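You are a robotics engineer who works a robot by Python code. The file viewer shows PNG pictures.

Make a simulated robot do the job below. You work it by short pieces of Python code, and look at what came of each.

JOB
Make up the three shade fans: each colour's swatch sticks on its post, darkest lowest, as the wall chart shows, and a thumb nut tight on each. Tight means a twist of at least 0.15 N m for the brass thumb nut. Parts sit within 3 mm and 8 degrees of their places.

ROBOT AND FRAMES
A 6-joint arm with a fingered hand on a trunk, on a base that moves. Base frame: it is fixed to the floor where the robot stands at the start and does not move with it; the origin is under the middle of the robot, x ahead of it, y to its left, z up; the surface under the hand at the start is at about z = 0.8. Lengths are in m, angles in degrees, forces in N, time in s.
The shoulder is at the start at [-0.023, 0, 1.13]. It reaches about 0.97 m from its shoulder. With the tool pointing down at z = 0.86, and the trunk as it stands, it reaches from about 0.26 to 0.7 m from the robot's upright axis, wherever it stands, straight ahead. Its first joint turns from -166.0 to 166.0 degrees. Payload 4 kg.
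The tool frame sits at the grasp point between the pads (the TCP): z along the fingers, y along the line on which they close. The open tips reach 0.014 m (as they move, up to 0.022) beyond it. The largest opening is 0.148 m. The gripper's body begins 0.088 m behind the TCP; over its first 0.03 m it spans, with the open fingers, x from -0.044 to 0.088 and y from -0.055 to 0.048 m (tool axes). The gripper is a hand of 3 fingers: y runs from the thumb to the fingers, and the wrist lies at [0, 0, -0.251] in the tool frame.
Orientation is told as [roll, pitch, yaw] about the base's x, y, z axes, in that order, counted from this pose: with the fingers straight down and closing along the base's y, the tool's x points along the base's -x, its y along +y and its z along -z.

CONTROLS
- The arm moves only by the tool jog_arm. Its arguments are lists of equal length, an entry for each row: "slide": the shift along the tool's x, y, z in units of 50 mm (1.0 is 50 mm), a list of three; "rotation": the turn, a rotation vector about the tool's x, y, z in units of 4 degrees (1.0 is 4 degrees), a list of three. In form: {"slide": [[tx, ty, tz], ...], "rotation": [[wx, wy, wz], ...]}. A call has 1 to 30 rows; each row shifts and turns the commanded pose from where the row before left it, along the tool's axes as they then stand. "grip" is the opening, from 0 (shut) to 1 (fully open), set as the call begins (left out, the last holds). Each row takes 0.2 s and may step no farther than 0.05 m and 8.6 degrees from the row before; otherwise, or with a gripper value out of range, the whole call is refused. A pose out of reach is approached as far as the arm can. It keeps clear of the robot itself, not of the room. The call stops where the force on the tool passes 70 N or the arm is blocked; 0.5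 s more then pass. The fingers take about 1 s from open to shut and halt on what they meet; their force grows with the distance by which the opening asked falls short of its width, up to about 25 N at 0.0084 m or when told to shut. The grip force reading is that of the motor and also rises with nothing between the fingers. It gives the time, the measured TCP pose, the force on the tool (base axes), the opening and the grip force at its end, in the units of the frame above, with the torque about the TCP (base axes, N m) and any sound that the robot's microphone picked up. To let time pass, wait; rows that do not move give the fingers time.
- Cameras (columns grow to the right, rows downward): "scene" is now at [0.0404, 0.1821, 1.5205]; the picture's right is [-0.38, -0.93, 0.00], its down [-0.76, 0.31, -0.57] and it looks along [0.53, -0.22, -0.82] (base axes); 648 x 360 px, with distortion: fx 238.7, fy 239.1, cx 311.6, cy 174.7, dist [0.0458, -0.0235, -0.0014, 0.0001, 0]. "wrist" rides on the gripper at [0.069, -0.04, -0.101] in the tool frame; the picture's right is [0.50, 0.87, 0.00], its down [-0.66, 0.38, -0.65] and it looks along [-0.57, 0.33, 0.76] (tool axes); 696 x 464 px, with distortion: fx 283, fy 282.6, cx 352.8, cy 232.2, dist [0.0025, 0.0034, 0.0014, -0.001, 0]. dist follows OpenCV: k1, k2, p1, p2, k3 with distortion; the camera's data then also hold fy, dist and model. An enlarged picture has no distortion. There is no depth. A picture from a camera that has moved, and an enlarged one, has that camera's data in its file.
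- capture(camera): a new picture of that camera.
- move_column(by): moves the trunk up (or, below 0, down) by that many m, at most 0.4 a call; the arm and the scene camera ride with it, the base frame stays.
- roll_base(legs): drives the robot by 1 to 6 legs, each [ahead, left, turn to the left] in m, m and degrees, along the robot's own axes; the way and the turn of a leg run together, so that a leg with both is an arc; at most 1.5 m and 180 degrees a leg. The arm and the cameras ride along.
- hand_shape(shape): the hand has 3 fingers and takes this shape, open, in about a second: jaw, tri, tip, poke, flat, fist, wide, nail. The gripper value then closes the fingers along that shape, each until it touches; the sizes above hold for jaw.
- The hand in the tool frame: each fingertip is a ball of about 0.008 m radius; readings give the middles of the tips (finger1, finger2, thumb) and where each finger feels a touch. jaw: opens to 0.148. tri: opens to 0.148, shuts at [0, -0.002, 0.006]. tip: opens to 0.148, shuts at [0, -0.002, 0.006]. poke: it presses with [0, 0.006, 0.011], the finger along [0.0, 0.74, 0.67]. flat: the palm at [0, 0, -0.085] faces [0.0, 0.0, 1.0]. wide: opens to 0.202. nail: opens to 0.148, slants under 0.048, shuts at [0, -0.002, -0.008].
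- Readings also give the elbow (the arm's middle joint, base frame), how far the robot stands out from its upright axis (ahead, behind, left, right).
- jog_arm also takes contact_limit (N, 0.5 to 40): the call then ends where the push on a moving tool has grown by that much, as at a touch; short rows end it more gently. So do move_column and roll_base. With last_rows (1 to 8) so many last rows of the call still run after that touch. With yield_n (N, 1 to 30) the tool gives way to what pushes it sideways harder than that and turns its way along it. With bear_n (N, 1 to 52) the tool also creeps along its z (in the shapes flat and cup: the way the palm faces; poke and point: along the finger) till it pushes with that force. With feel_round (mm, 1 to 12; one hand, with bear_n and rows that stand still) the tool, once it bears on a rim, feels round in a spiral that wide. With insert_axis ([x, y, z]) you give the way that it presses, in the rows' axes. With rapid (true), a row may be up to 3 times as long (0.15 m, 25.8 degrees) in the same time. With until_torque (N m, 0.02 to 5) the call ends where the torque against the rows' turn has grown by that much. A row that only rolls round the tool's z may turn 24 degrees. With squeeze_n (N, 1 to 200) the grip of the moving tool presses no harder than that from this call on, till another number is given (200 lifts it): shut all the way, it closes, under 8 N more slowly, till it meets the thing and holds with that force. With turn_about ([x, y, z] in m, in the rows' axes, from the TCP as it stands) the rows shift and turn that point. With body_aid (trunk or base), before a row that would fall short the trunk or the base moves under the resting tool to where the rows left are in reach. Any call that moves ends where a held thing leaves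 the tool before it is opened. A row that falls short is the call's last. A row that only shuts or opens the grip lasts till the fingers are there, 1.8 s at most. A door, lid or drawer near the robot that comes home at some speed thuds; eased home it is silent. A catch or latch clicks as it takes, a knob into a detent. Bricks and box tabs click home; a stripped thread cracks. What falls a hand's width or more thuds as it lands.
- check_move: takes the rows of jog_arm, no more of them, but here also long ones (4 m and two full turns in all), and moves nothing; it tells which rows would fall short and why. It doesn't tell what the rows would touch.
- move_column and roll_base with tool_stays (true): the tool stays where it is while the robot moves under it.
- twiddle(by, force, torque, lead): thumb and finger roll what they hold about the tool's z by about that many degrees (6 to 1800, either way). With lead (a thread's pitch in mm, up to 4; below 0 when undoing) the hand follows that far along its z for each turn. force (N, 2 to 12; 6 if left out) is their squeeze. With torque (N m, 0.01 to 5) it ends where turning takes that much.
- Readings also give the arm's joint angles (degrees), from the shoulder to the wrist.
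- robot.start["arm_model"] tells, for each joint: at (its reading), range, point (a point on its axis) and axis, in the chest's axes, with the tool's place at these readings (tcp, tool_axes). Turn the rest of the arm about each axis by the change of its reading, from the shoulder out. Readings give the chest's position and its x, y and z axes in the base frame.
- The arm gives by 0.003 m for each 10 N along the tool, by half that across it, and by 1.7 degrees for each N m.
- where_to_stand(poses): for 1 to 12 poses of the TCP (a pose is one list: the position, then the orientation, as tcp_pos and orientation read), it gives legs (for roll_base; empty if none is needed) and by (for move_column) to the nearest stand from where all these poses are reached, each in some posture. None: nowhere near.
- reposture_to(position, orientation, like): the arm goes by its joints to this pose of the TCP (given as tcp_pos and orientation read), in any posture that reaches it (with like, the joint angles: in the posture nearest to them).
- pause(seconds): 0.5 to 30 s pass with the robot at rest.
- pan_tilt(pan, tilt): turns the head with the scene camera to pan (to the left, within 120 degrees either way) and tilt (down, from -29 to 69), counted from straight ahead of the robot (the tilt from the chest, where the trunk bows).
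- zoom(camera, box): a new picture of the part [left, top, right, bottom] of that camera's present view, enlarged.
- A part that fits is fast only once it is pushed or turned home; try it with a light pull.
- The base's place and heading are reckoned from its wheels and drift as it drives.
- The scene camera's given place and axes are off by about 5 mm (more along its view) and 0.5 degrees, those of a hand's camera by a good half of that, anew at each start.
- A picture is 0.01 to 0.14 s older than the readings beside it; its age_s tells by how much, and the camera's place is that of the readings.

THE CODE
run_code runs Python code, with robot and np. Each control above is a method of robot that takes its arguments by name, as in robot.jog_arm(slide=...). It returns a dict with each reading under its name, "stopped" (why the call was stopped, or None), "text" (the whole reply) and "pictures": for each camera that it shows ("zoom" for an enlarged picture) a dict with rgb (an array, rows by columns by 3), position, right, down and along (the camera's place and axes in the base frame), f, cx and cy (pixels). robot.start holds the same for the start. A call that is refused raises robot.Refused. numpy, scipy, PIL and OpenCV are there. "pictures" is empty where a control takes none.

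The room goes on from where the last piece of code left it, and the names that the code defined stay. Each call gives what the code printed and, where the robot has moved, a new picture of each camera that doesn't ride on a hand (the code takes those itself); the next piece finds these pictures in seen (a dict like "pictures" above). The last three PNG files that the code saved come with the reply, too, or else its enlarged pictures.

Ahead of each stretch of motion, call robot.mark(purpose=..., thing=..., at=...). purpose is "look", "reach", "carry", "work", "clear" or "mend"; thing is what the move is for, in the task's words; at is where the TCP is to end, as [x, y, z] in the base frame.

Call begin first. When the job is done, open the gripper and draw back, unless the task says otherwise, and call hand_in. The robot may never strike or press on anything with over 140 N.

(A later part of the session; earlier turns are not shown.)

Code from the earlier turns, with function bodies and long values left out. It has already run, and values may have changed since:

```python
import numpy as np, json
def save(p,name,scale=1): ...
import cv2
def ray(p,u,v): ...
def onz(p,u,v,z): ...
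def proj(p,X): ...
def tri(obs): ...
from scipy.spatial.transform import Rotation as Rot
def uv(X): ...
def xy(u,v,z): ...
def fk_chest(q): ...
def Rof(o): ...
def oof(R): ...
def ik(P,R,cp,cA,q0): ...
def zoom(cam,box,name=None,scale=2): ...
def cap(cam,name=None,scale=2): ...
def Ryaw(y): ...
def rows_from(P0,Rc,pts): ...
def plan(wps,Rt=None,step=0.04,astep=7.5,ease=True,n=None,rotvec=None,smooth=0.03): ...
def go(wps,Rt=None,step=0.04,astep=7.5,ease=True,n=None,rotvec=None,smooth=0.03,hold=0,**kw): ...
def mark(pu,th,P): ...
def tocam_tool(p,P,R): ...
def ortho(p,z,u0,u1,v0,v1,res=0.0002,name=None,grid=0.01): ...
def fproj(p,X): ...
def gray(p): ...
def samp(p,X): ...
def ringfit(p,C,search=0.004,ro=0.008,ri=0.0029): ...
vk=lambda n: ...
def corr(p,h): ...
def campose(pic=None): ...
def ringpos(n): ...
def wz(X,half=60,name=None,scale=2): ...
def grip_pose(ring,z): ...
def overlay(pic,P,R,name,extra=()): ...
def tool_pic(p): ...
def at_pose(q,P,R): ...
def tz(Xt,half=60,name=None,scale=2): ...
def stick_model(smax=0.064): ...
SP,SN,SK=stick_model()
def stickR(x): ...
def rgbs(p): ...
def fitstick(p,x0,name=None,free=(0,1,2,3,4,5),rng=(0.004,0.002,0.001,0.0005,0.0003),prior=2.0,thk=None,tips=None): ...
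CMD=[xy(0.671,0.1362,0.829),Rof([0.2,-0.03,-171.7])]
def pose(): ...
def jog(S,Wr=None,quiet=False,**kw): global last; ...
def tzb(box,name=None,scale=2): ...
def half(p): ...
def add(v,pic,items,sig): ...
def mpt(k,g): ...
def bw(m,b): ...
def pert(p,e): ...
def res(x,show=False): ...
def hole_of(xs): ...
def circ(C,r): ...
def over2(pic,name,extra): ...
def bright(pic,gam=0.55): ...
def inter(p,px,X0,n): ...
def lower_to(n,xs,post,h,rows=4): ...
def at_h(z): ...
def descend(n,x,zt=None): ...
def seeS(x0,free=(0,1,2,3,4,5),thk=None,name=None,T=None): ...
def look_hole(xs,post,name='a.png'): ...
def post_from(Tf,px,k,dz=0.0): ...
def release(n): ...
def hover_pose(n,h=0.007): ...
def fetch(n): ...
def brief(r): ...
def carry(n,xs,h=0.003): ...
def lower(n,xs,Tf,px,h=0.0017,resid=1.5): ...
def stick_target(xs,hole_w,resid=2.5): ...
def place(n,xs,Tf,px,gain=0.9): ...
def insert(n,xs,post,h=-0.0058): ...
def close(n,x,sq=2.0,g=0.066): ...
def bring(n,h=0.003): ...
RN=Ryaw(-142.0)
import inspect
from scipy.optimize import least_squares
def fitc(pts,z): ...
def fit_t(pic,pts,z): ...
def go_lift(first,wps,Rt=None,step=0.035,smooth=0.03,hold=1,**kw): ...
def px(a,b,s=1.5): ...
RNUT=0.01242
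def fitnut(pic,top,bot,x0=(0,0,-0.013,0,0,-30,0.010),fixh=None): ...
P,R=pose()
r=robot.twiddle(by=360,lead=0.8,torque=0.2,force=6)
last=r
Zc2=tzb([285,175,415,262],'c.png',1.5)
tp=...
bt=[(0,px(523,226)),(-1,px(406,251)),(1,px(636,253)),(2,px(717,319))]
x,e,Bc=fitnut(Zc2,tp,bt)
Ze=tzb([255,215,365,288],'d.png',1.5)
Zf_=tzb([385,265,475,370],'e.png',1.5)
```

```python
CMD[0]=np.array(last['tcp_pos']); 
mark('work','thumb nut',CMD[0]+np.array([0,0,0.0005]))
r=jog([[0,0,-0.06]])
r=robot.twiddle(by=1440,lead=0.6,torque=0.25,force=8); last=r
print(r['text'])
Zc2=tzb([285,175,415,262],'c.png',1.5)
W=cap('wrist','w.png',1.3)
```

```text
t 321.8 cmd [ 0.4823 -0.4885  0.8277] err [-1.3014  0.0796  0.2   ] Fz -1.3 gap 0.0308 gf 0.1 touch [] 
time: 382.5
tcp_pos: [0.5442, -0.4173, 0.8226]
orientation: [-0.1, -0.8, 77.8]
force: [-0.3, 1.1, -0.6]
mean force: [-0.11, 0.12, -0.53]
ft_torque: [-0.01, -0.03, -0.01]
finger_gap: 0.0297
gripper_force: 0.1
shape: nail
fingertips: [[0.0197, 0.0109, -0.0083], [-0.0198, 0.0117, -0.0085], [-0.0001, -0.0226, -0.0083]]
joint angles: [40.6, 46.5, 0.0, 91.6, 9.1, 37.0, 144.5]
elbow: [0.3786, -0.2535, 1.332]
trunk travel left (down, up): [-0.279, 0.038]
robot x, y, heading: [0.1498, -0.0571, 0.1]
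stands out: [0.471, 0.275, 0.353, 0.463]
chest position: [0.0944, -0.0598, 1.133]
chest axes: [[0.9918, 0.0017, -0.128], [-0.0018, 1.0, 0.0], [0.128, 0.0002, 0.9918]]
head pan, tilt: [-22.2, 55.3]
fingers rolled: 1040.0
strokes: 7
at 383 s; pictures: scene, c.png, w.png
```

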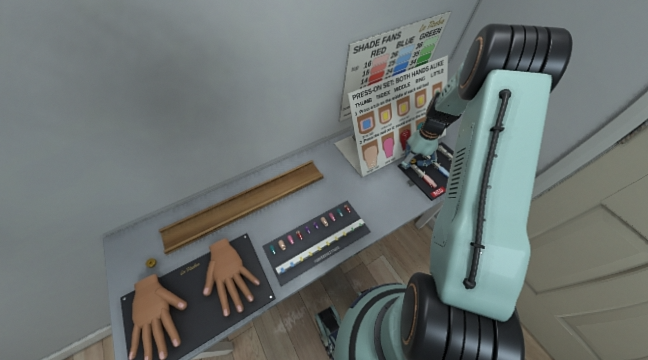

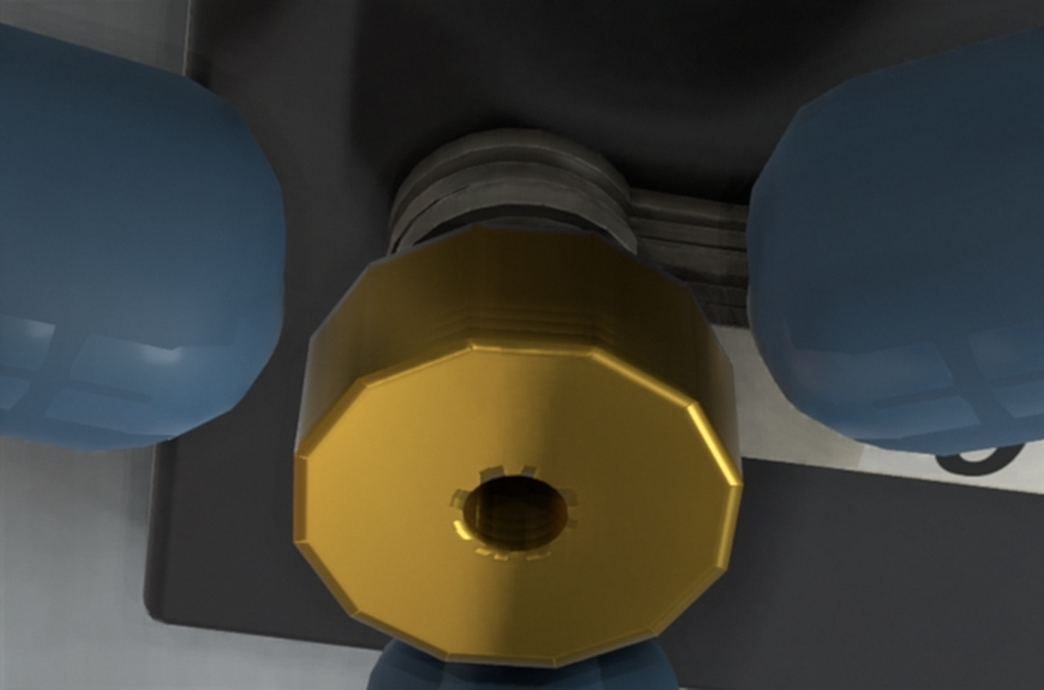

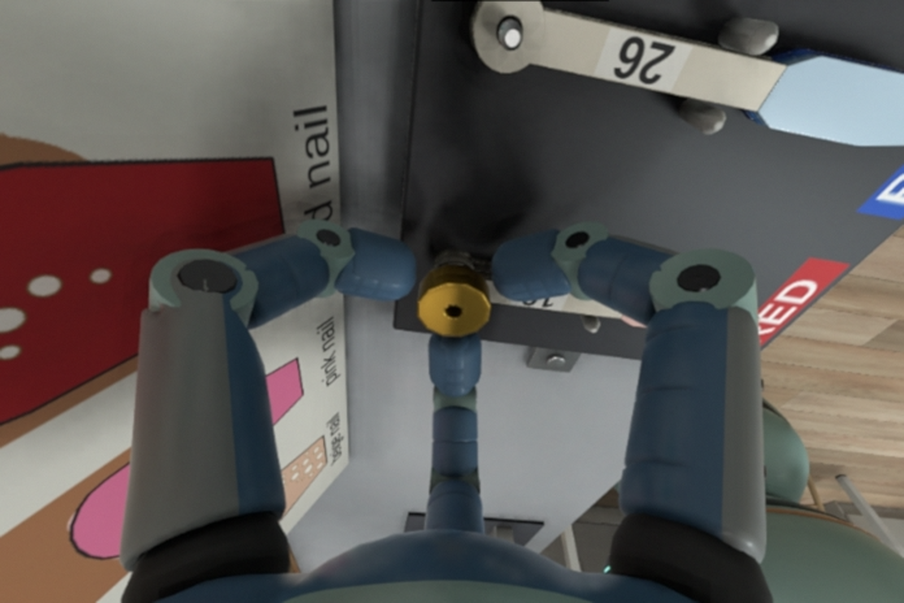

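```python
print(r['stopped'],[k for k in r])
tp=[(0,px(471,343)),(1,px(596,347)),(2,px(696,402)),(3,px(743,484)),(4,px(726,570)),(5,px(657,637)),(6,px(555,667)),(7,px(445,661)),(8,px(352,617)),(9,px(294,542)),(10,px(295,456)),(11,px(358,380))]
bt=[(0,px(477,225)),(1,px(593,231)),(-1,px(372,263)),(2,px(686,284))]
x,e,Bc=fitnut(Zc2,tp,bt,x0=(0,0,-0.013,0,0,-40,0.01)); print(x*np.array([1e3]*3+[1]*3+[1e3]),e,Bc*1000)
Ze=tzb([360,205,490,292],'d.png',1.5)
Zf_=tzb([350,0,610,120],'e.png',1.5)
save(bright(tzb([310,175,400,235])),'c.png',1.5)
```

```text
None ['stopped', 'text', 'time', 'tcp_pos', 'orientation', 'force', 'mean force', 'ft_torque', 'finger_gap', 'gripper_force', 'shape', 'fingertips', 'joint angles', 'elbow', 'trunk travel left (down, up)', 'robot x, y, heading', 'stands out', 'chest position', 'chest axes', 'head pan, tilt', 'fingers rolled', 'strokes', 'pictures']
[ -0.5165   0.4365 -13.0934   0.1768   0.5319 -40.4623  10.1024] 2.253287994152629 [-0.4228  0.4054 -2.9915]
at 383 s; pictures: d.png, e.png, c.png
```

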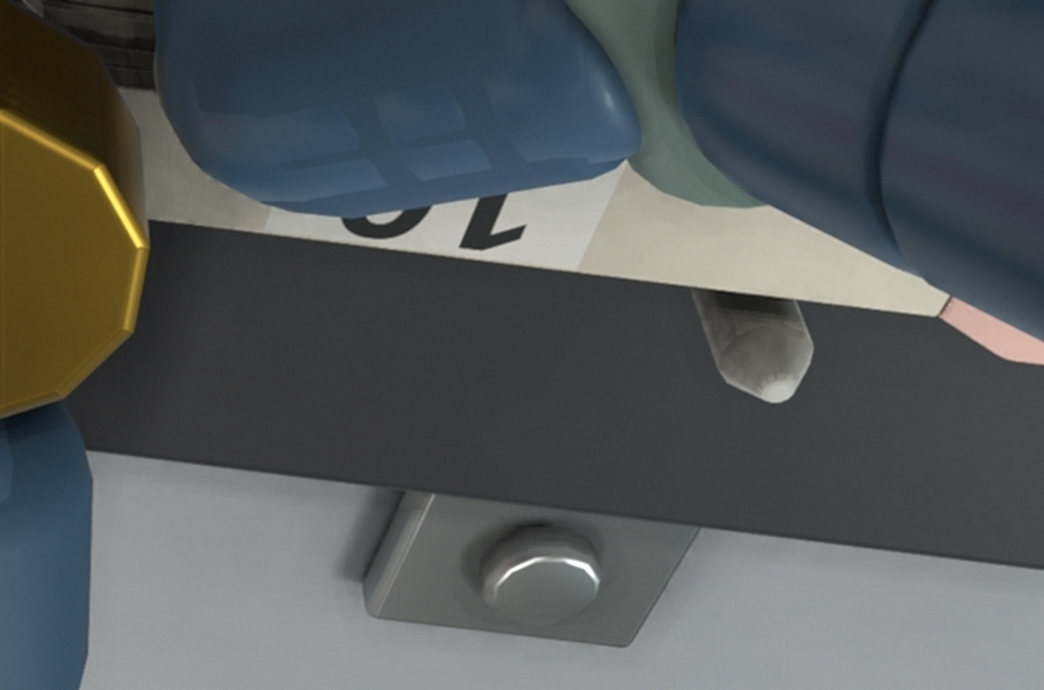

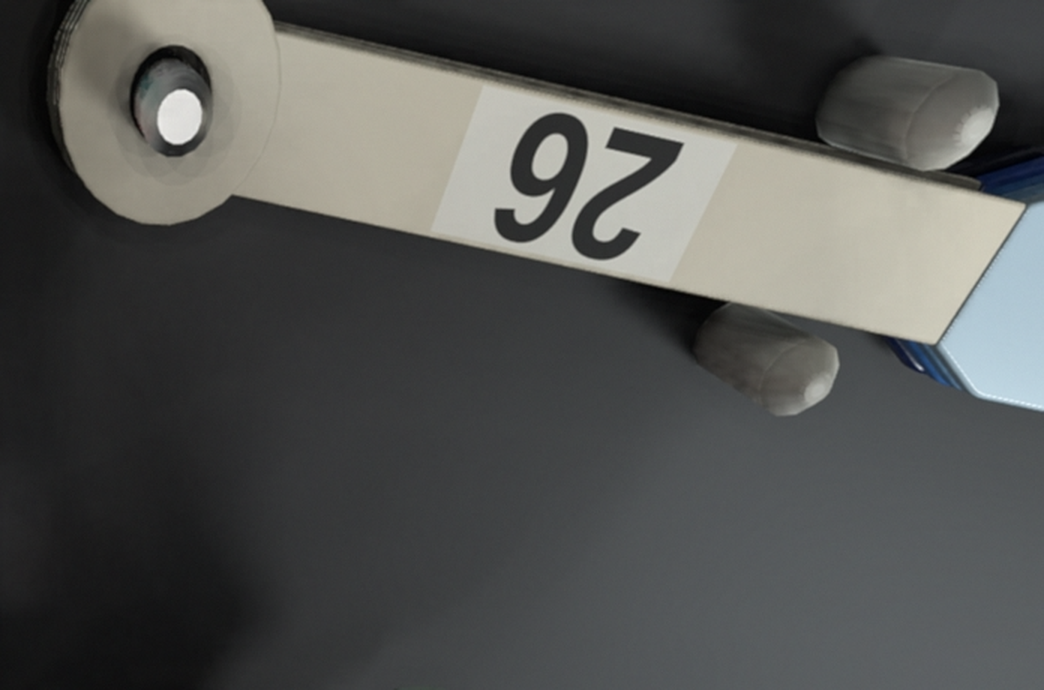

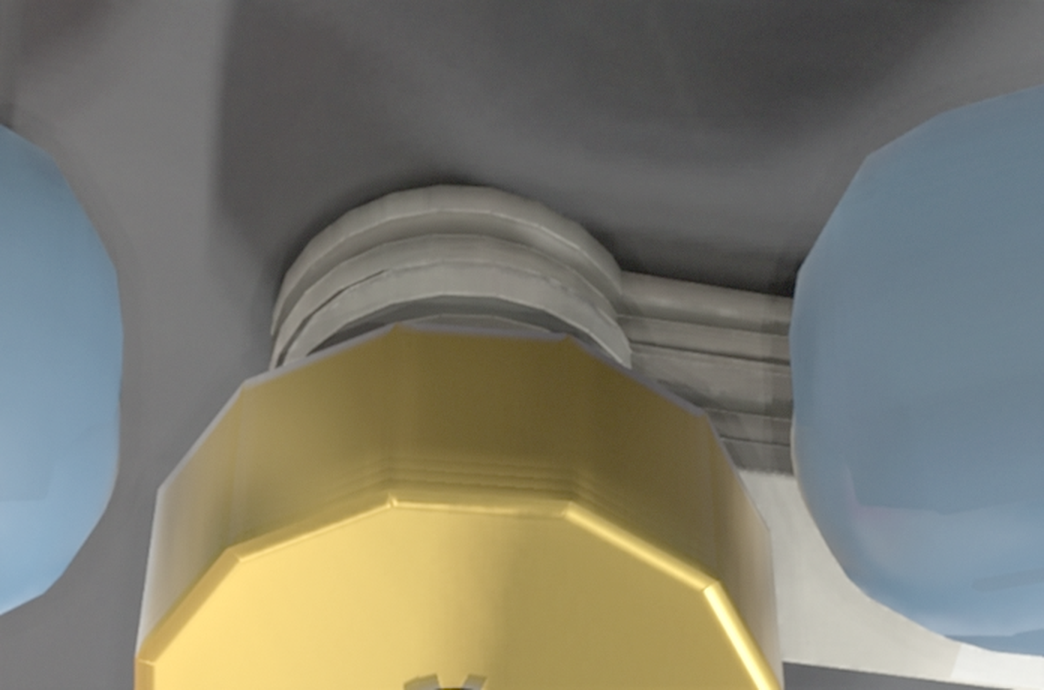

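```python
for zt in (-0.002,0.0,0.002,0.004):
    b1,b2=onz(Ze,*px(150,220),zt),onz(Ze,*px(938,316),zt); a1=onz(Ze,*px(140,89),zt)
    d=(b2-b1)/np.linalg.norm(b2-b1); n_=np.array([-d[1],d[0],0])
    print(zt,'width',abs((a1-b1)@n_)*1000,'centre line off the nut axis',((a1+b1)/2-Bc)@n_*1000)
for zt in (-0.002,0.0,0.002):
    q=[onz(Zf_,*px(*p_),zt) for p_ in ((275,25),(1025,203),(937,345),(232,195))]
    d=(q[2]-q[3])/np.linalg.norm(q[2]-q[3]); n_=np.array([-d[1],d[0],0])
    ring_c=onz(Zf_,*px(169,96),zt)
    print(zt,'w',(q[0]-q[3])@n_*1000,(q[1]-q[2])@n_*1000,'post to nut',np.linalg.norm((onz(Zf_,*px(179,116),zt-0.007)-Bc)[:2]))
```

```text
-0.002 width 9.63556101043367 centre line off the nut axis -1.352945011586022
0.0 width 9.826364198759087 centre line off the nut axis 0.2456976345682349
0.002 width 10.017167387084516 centre line off the nut axis 1.844340280722502
0.004 width 10.207970575409925 centre line off the nut axis 3.442982926876771
-0.002 w -10.127963471334175 -9.867926061046115 post to nut 0.07507804694877998
0.0 w -10.328517203439798 -10.063330537502472 post to nut 0.07493309167407597
0.002 w -10.529070935545422 -10.258735013958846 post to nut 0.07478908314615912
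at 383 s; pictures: none, as the robot has not moved
```

```python
CMD[0]=np.array(last['tcp_pos']); CMD[1]=Ryaw(77.8)
mark('work','thumb nut',CMD[0]+np.array([0,0,0.002]))
r=jog([[0,0,-0.056]])
r=robot.twiddle(by=720,lead=0.5,torque=0.25,force=8); last=r
print(r['text'])
Zc2=tzb([285,175,415,262],'c.png',1.5)
W=cap('wrist','w.png',1.3)
```

```text
t 383.1 cmd [ 0.4817 -0.4881  0.8254] err [ 0.4209  0.8502 -1.1   ] Fz 0.5 gap 0.0297 gf 0.1 touch [] 
time: 436.3
tcp_pos: [0.5408, -0.4173, 0.8218]
orientation: [-1.7, 0.3, -177.2]
force: [0.6, -0.3, 0.1]
mean force: [-0.27, -0.02, 0.04]
ft_torque: [-0.02, 0.0, 0.02]
finger_gap: 0.0297
gripper_force: 0.1
shape: nail
fingertips: [[0.0197, 0.0109, -0.0083], [-0.019, 0.0113, -0.0081], [-0.0001, -0.0226, -0.0083]]
joint angles: [41.1, 46.7, 0.0, 91.7, 10.2, 37.4, 38.1]
elbow: [0.376, -0.2526, 1.3261]
trunk travel left (down, up): [-0.279, 0.038]
robot x, y, heading: [0.1498, -0.0571, 0.1]
stands out: [0.485, 0.275, 0.353, 0.426]
chest position: [0.0944, -0.0598, 1.133]
chest axes: [[0.9918, 0.0017, -0.128], [-0.0018, 1.0, 0.0], [0.128, 0.0002, 0.9918]]
head pan, tilt: [-22.2, 55.3]
fingers rolled: 249.0
strokes: 6
stopped: the twist at the wrist rose to the torque asked for
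at 437 s; pictures: scene, c.png, w.png
```

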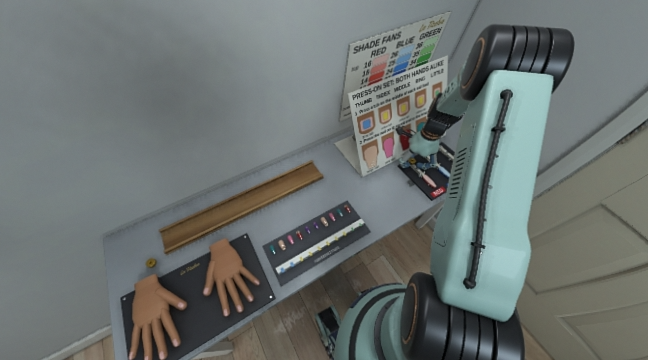

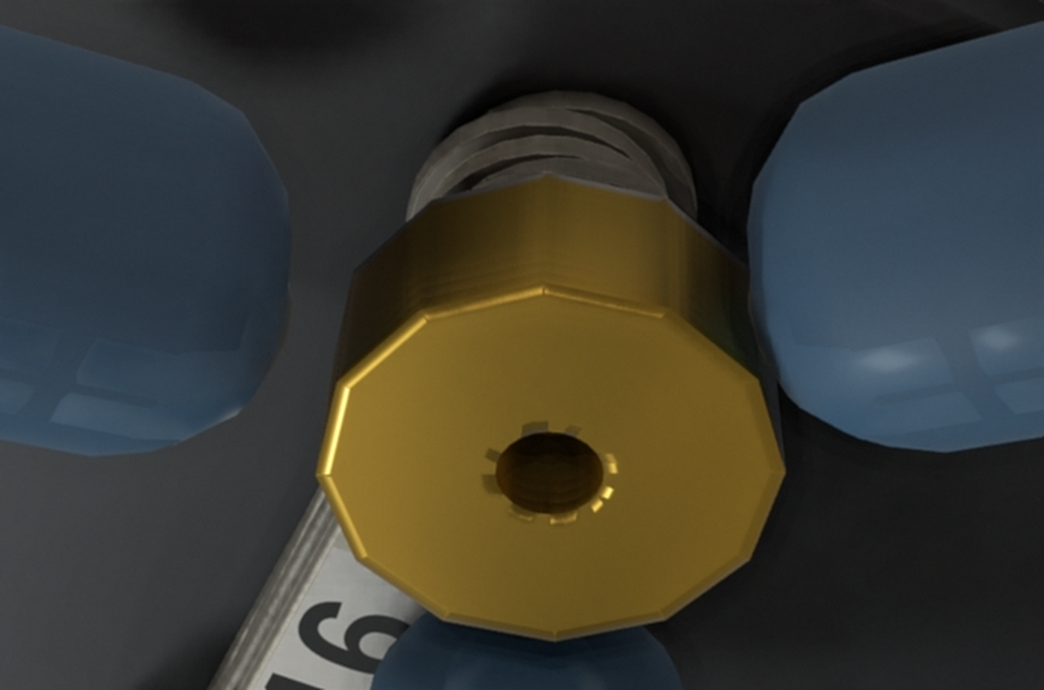

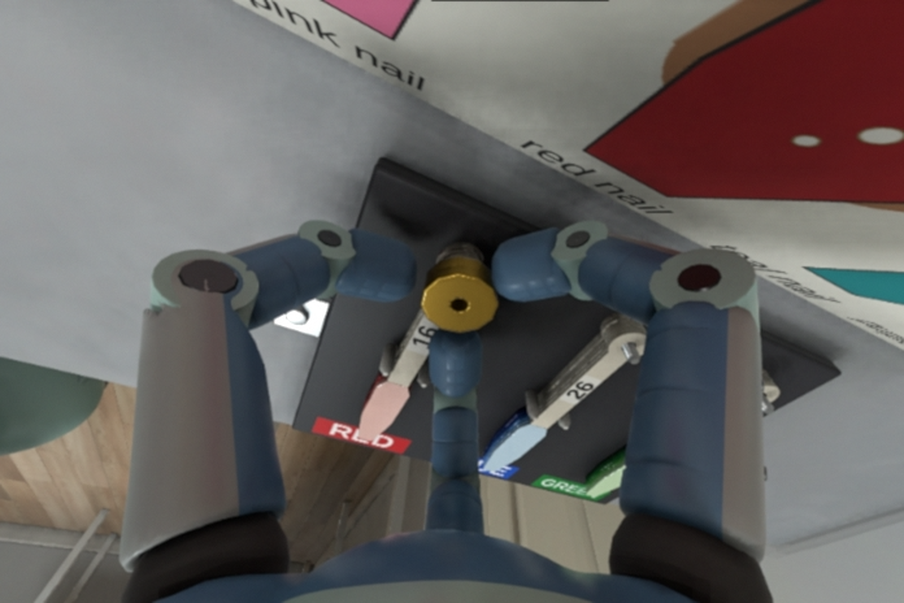

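```python
tp=[(0,px(545,285)),(1,px(666,308)),(2,px(758,378)),(3,px(786,471)),(4,px(752,560)),(5,px(666,621)),(6,px(555,642)),(7,px(445,621)),(8,px(356,560)),(9,px(317,474)),(10,px(338,382)),(11,px(423,312))]
bt=[(0,px(547,173)),(1,px(663,197)),(-1,px(433,201)),(-2,px(354,270))]
x,e,Bc=fitnut(Zc2,tp,bt,x0=(0,0,-0.013,0,0,-30,0.01)); print(x*np.array([1e3]*3+[1]*3+[1e3]),e,Bc*1000)
Ze=tzb([255,230,385,345],'d.png',1.5)
Zf_=tzb([380,230,520,350],'e.png',1.5)
```

```text
[  3.8476   0.065  -14.2017  -1.5828  -0.7212 -31.7417  10.0377] 2.112846890520075 [ 3.7212  0.3422 -4.1687]
at 440 s; pictures: d.png, e.png
```

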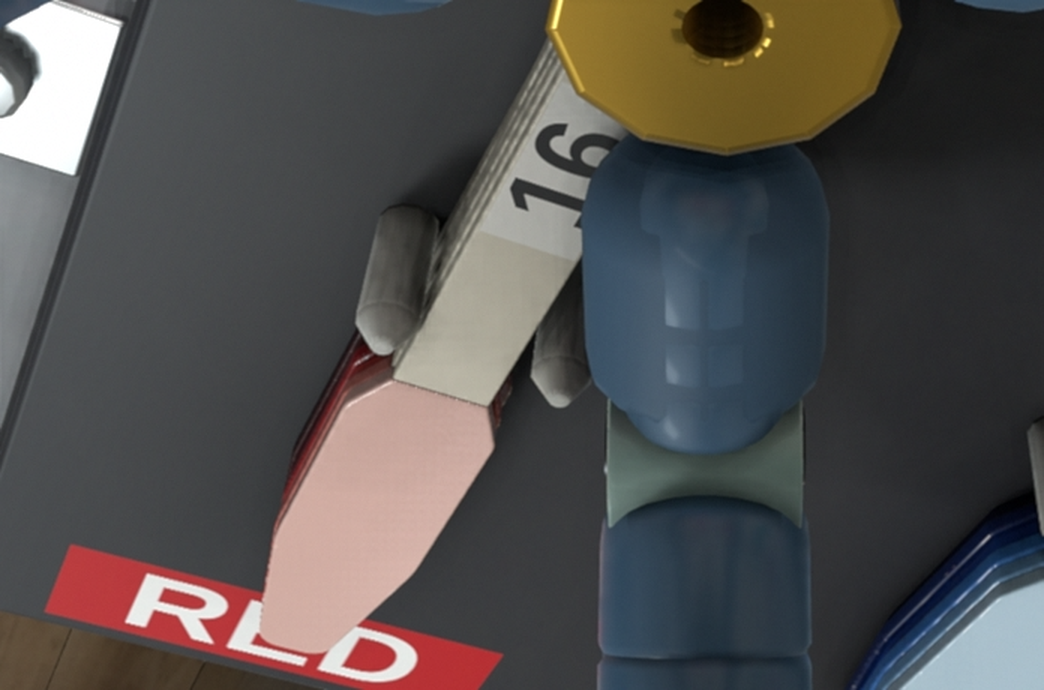

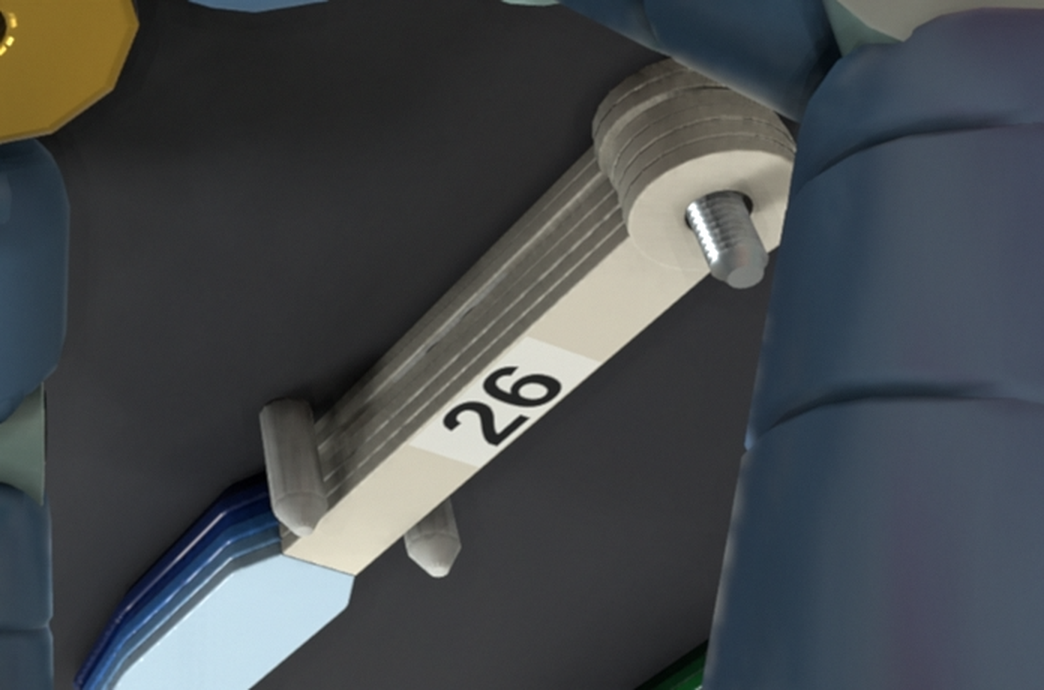

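```python
CMD[0]=np.array(last['tcp_pos']); CMD[1]=Rof(last['orientation'])
P,R=pose()
topw=P+R@x[:3]; print('nut top',uv(topw))
T=topw-np.array([0,0,0.0112])
mark('work','thumb nut',T)
r=go([T],Ryaw(-177.2),n=2,hold=1)
print(r['tcp_pos'],r['orientation'])
Zc2=tzb([285,175,415,262],'c.png',1.5)
```

```text
nut top [ 0.482  -0.4885  0.836 ]
t 440.5 cmd [ 0.482  -0.4885  0.8248] err [ 1.5925 -0.2196  0.2865] Fz 0.4 gap 0.0297 gf 0.1 touch [] 
[0.5462, -0.4176, 0.8251] [0.0, 0.1, -177.1]
at 441 s; pictures: scene, c.png
```

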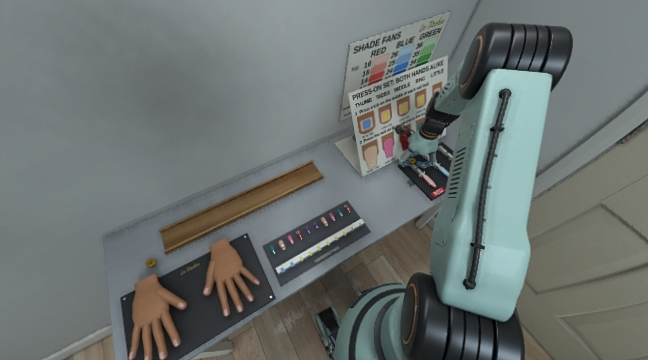

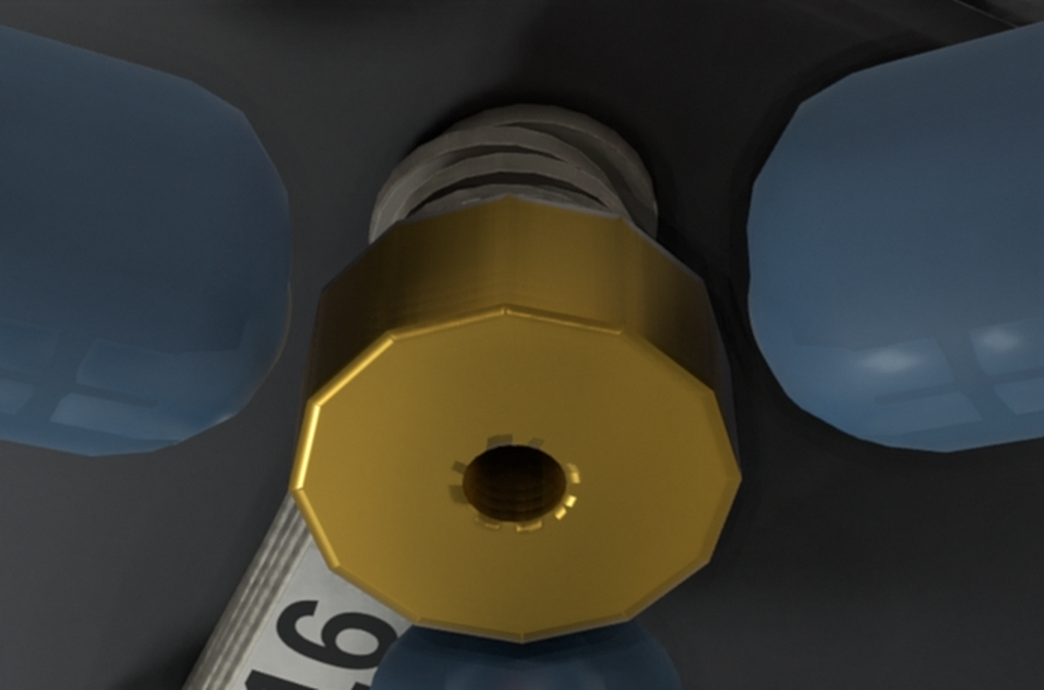

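```python
from scipy.spatial import ConvexHull
from scipy.ndimage import map_coordinates, gaussian_filter
def nutverts(x,h=0.010):
    Rm=Rot.from_rotvec(np.radians([x[4],x[5],0])).as_matrix(); a=np.radians(x[3]+30*np.arange(12))
    t=np.stack([RNUT*np.cos(a),RNUT*np.sin(a),0*a],1)
    return np.r_[t,t+np.array([0,0,h])]@Rm.T+x[:3]
def autonut(pic,x0=(0,0,-0.012),name=None,tilt=(0,0),freetilt=False):
    im=gaussian_filter(np.asarray(pic['rgb']).astype(float),(0.7,0.7,0))
    g=(im[...,0]-im[...,2])/(im[...,0]+im[...,2]+12)
    m=(g>0.27).astype(np.uint8)
    m=cv2.morphologyEx(m,cv2.MORPH_CLOSE,np.ones((3,3),np.uint8))
    nlab,lab,st,ce=cv2.connectedComponentsWithStats(m)
    q0=fproj(pic,np.array(x0[:3])); k=1+np.argmin([np.linalg.norm(ce[i]-q0)+1e4*(st[i,4]<1500) for i in range(1,nlab)])
    cs,_=cv2.findContours((lab==k).astype(np.uint8),cv2.RETR_EXTERNAL,cv2.CHAIN_APPROX_NONE); c=max(cs,key=len)[:,0,:].astype(float)
    cen=c.mean(0); nn=(c-cen)/np.linalg.norm(c-cen,axis=1)[:,None]
    out=np.stack([map_coordinates(im[...,j],[(c+4*nn)[:,1],(c+4*nn)[:,0]],order=1,mode='nearest') for j in range(3)],1)
    H,W_=g.shape
    ok=(c[:,0]>2)&(c[:,0]<W_-3)&(c[:,1]>2)&(c[:,1]<H-3)
    # finger 2 lies behind the nut; the two near fingers hide it
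    ok&=~((out[:,2]>1.35*out[:,0])&(nn[:,1]<0.75))
    c=(c+0.5*nn)[ok]
    def res(p):
        xx=np.r_[p,tilt] if not freetilt else p
        q=fproj(pic,nutverts(xx)); E=ConvexHull(q).equations
        e=(c@E[:,:2].T+E[:,2]).max(1)
        return e if not freetilt else np.r_[e,0.3*(p[4:]-np.array(tilt))]
    best=None
    for a0 in (0,10,20):
        p0=np.r_[x0[:3],a0] if not freetilt else np.r_[x0[:3],a0,tilt]
        s=least_squares(res,p0,x_scale=([1e-3]*3+[1]*3)[:len(p0)],loss='soft_l1',f_scale=2)
        s=least_squares(res,s.x,x_scale=([1e-3]*3+[1]*3)[:len(p0)],loss='cauchy',f_scale=0.6)
        if best is None or s.cost<best.cost: best=s
    xx=np.r_[best.x,tilt] if not freetilt else best.x.copy(); xx[3]%=30
    if name:
        V_=nutverts(xx); over2(pic,name,[V_[list(range(12))+[0]],V_[list(range(12,24))+[12]]])
    print('nut top mm',np.round(xx[:3]*1000,2),'angle',round(xx[3],1),'tilt',np.round(xx[4:],1),'res',round(float(np.median(np.abs(best.fun))),2),'n',len(c))
    return xx
xn=autonut(Zc2,name='c.png')
```

```text
nut top mm [-1.15  0.59 -9.96] angle 28.4 tilt [0. 0.] res 0.83 n 870
at 441 s; pictures: c.png
```

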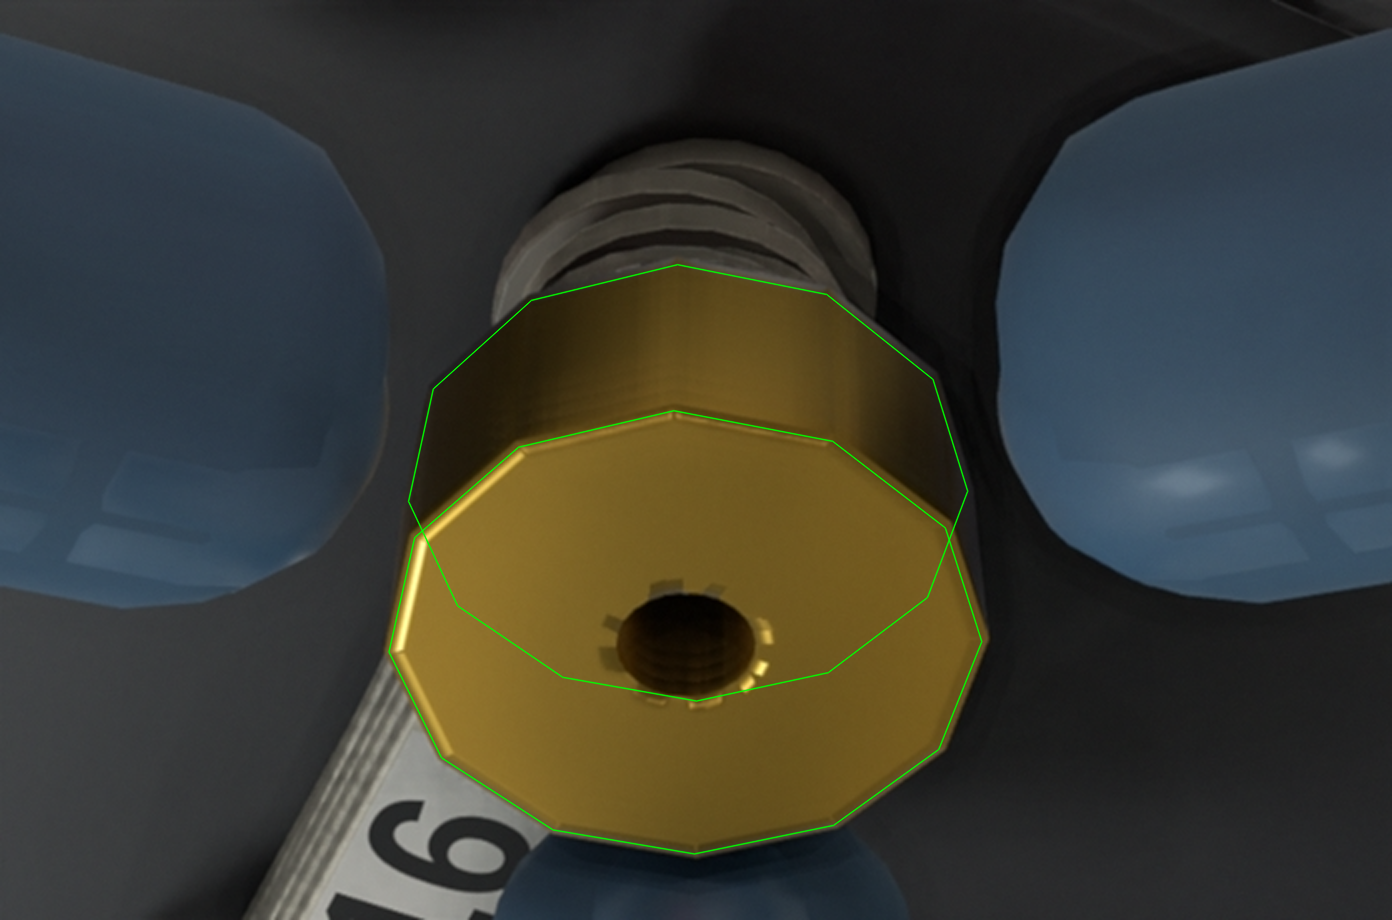

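```python
src=inspect.getsource(autonut).replace("c=(c+0.5*nn)[ok]","c=(c+(0.5+0.00016*pic['f']/0.118)*nn)[ok]"); exec(src)
xn0=autonut(Zc2)
P,R=pose()
mark('work','thumb nut',P)
r=jog([[0,0,0]]*3,grip=0.0,squeeze_n=20)
print({k:r[k] for k in ('force','ft_torque','gripper_force','touch','orientation')})
Zc3=tzb([285,175,415,262]); xn1=autonut(Zc3)
r=jog([[0,0,0]]*30,[[0,0,0.5]]*30,until_torque=0.25)
print(r['text'])
Zc4=tzb([285,175,415,262],'c.png',1.5); xn2=autonut(Zc4)
```

```text
nut top mm [ -0.16   0.05 -11.3 ] angle 28.4 tilt [0. 0.] res 0.8 n 870
t 441.9 cmd [ 0.482  -0.4885  0.8248] err [ 1.4906  0.5013 -1.5135] Fz 0.31 gap 0.0208 gf 14.1 touch [True, True, True] 
{'force': [-0.5, 0.2, 0.1], 'ft_torque': [-0.01, 0.01, 0.01], 'gripper_force': 14.1, 'touch': [[0.0091, 0.007, -0.0062], [-0.0097, 0.0074, -0.0053], [-0.0013, -0.0133, -0.0078]], 'orientation': [0.0, 0.1, -177.1]}
nut top mm [ -0.28   0.21 -12.29] angle 27.9 tilt [0. 0.] res 1.84 n 782
t 444.9 cmd [ 0.482  -0.4885  0.8248] err [ 0.9541  0.2728 -1.0135] Fz 0.3 gap 0.0189 gf 19.8 touch [True, True, True] STOP stopped in row 9: the torque grew by the amount asked; the commanded pose is now the measured one
time: 444.9
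tcp_pos: [0.5455, -0.4172, 0.8238]
orientation: [0.1, 0.3, 168.0]
force: [-0.2, -0.6, 0.3]
ft_torque: [-0.03, 0.05, 0.24]
finger_gap: 0.0189
gripper_force: 19.8
shape: nail
fingertips: [[0.0165, 0.0057, -0.0086], [-0.0137, 0.0102, -0.0092], [-0.0001, -0.0171, -0.0073]]
touch: [[0.0109, 0.0065, -0.0038], [-0.0117, 0.0056, -0.0042], [-0.0024, -0.0123, -0.0055]]
joint angles: [40.3, 46.1, 0.0, 92.3, 8.1, 35.9, 55.4]
elbow: [0.3763, -0.2525, 1.3308]
joints allow a turn about the tool's z of: [110.0, -220.0]
trunk travel left (down, up): [-0.279, 0.038]
robot x, y, heading: [0.1498, -0.0571, 0.1]
stands out: [0.499, 0.275, 0.353, 0.418]
chest position: [0.0944, -0.0598, 1.133]
chest axes: [[0.9918, 0.0017, -0.128], [-0.0018, 1.0, 0.0], [0.128, 0.0002, 0.9918]]
head pan, tilt: [-22.2, 55.3]
stopped in row 9: the torque grew by the amount asked; the commanded pose is now the measured one
nut top mm [  0.11  -0.13 -11.84] angle 15.1 tilt [0. 0.] res 2.37 n 767
at 445 s; pictures: scene, c.png
```

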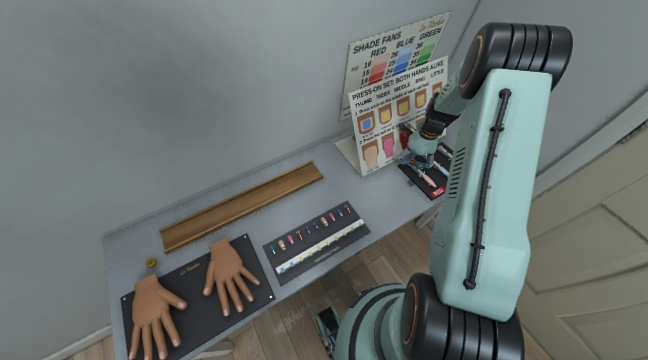

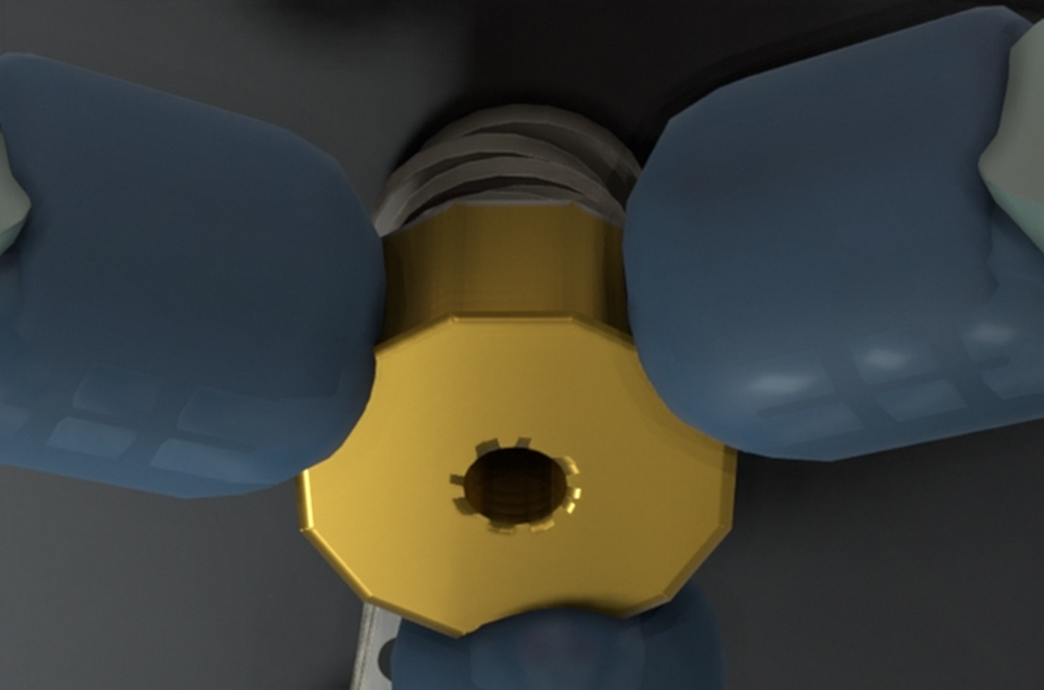

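```python
CMD[0]=np.array(last['tcp_pos']); CMD[1]=Ryaw(168.0)
P,R=pose()
def release_and_go(wps,Rt,rotvec=None,step=0.045,grip=0.24,lift=(0.006,0.012),**kw):
    P0,R0=pose(); way=[(P0,R0)]; h=0
    for d in lift: h+=d; way.append((P0+np.array([0,0,h]),R0))
    S1_,W1_=rows_from(P0,R0,way)
    CMD[0]=way[-1][0]
    S2_,W2_=plan(wps,Rt,step,7.5,True,None,rotvec,0.04)
    CMD[0]=P0
    return S1_+S2_,W1_+W2_
T=xy(0.590,0.404,0.852)
u0=uv(P)
S_,W_=release_and_go([xy(u0[0]-0.005,u0[1],0.878),xy(0.462,-0.29,0.895),xy(0.54,0.12,0.915),xy(0.590,0.404,0.905),T],RN,step=0.048)
print(len(S_))
c=robot.check_move(slide=S_,rotation=W_) if len(S_)<=30 else None
print(c['text'][:600] if c else None)
```

```text
26
every row is in reach
fingertips at the last pose, as now bent (base frame): [[0.549, 0.487, 0.857], [0.527, 0.465, 0.858], [0.521, 0.495, 0.857]]
at 445 s; pictures: scene
```

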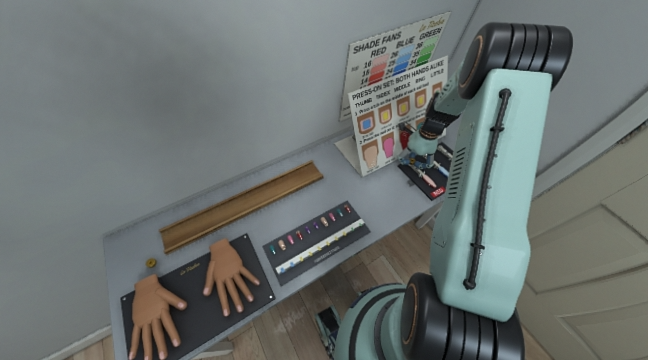

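```python
mark('clear','thumb nut',P+np.array([0,0,0.018]))
r=jog(S_[:3],W_[:3],grip=0.24,squeeze_n=8,quiet=True) if False else None
mark('reach','thumb nut',T)
r=jog(S_+[[0,0,0]],W_+[[0,0,0]],grip=0.24,squeeze_n=8)
print(r['tcp_pos'],r['orientation'],r['joint angles'],r.get('sound'))
W=cap('wrist','w.png',1.6)
Zc2=tz([0,0,0.04],half=65,name='c.png',scale=1.5)
```

```text
t 451.4 cmd [0.59  0.404 0.852] err [ 3.4746 -1.3485 -3.1   ] Fz -0.2 gap 0.0349 gf 0.1 touch [] 
[0.5325, 0.4804, 0.8489] [0.3, 0.3, -142.5] [-52.9, 62.3, 0.0, 53.7, -7.3, 59.5, 109.0] None
at 451 s; pictures: scene, w.png, c.png
```

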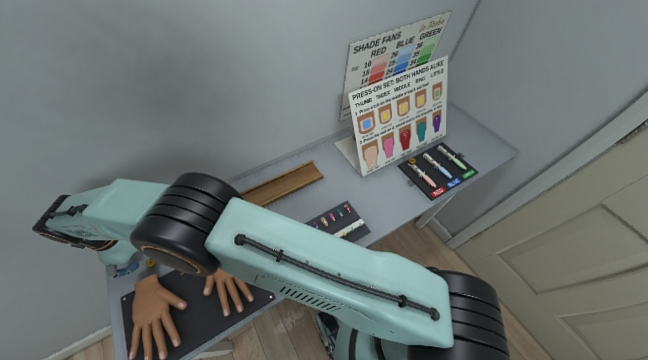

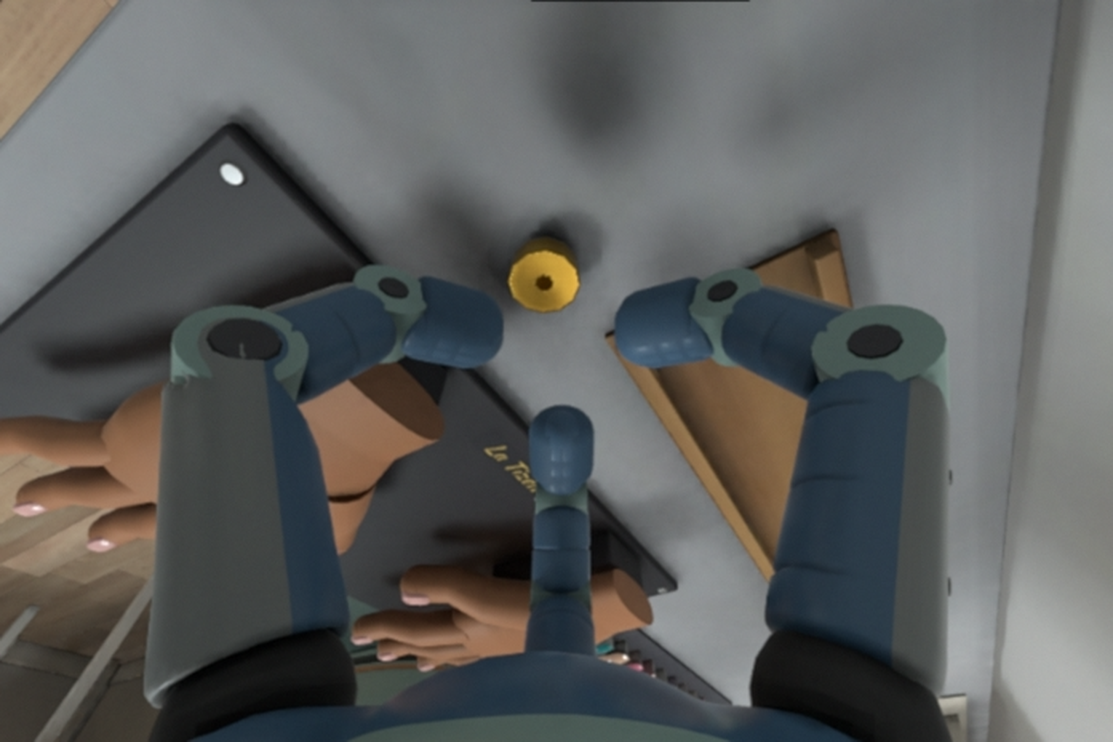

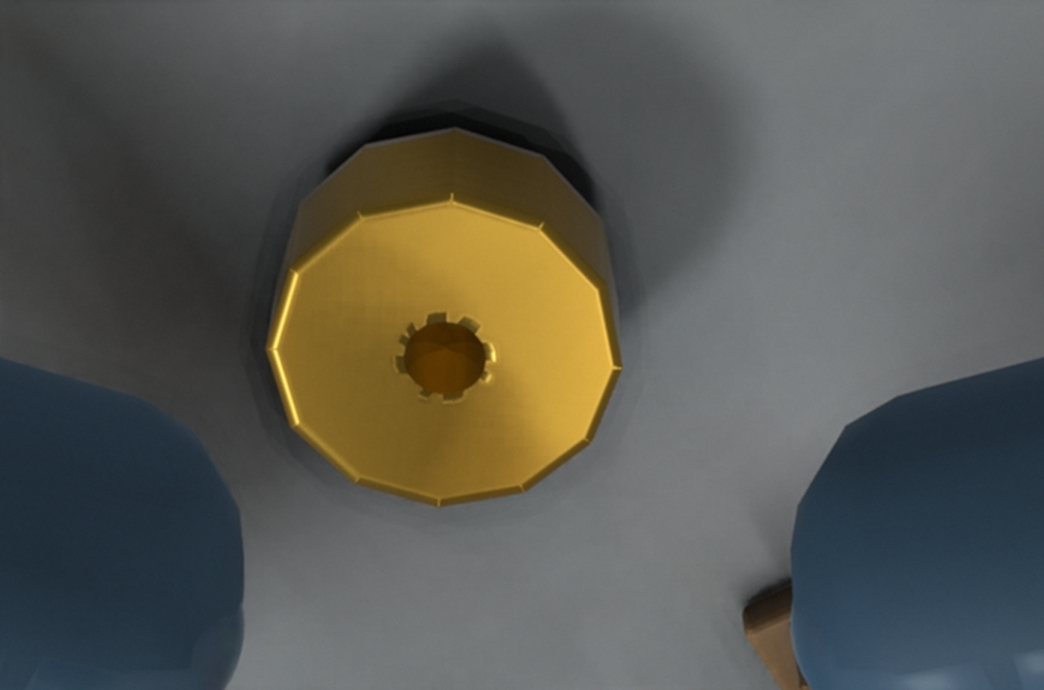

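```python
xn=autonut(Zc2,x0=(-0.002,-0.003,0.036))
Pm=np.array(last['tcp_pos']); Rm_=Rof(last['orientation']); print('nut (measured frame)',uv(Pm+Rm_@xn[:3]))
Z1=zoom('scene',[385,95,535,205],'s1.png',1.8)
Z2=zoom('scene',[300,95,420,185],'s2.png',1.8)
Z3_=zoom('scene',[392,140,464,180],'s3.png',1.8)
```

```text
nut top mm [-0.38 -6.03 33.95] angle 3.3 tilt [0. 0.] res 0.68 n 694
nut (measured frame) [0.5904 0.4076 0.8149]
at 451 s; pictures: s1.png, s2.png, s3.png
```

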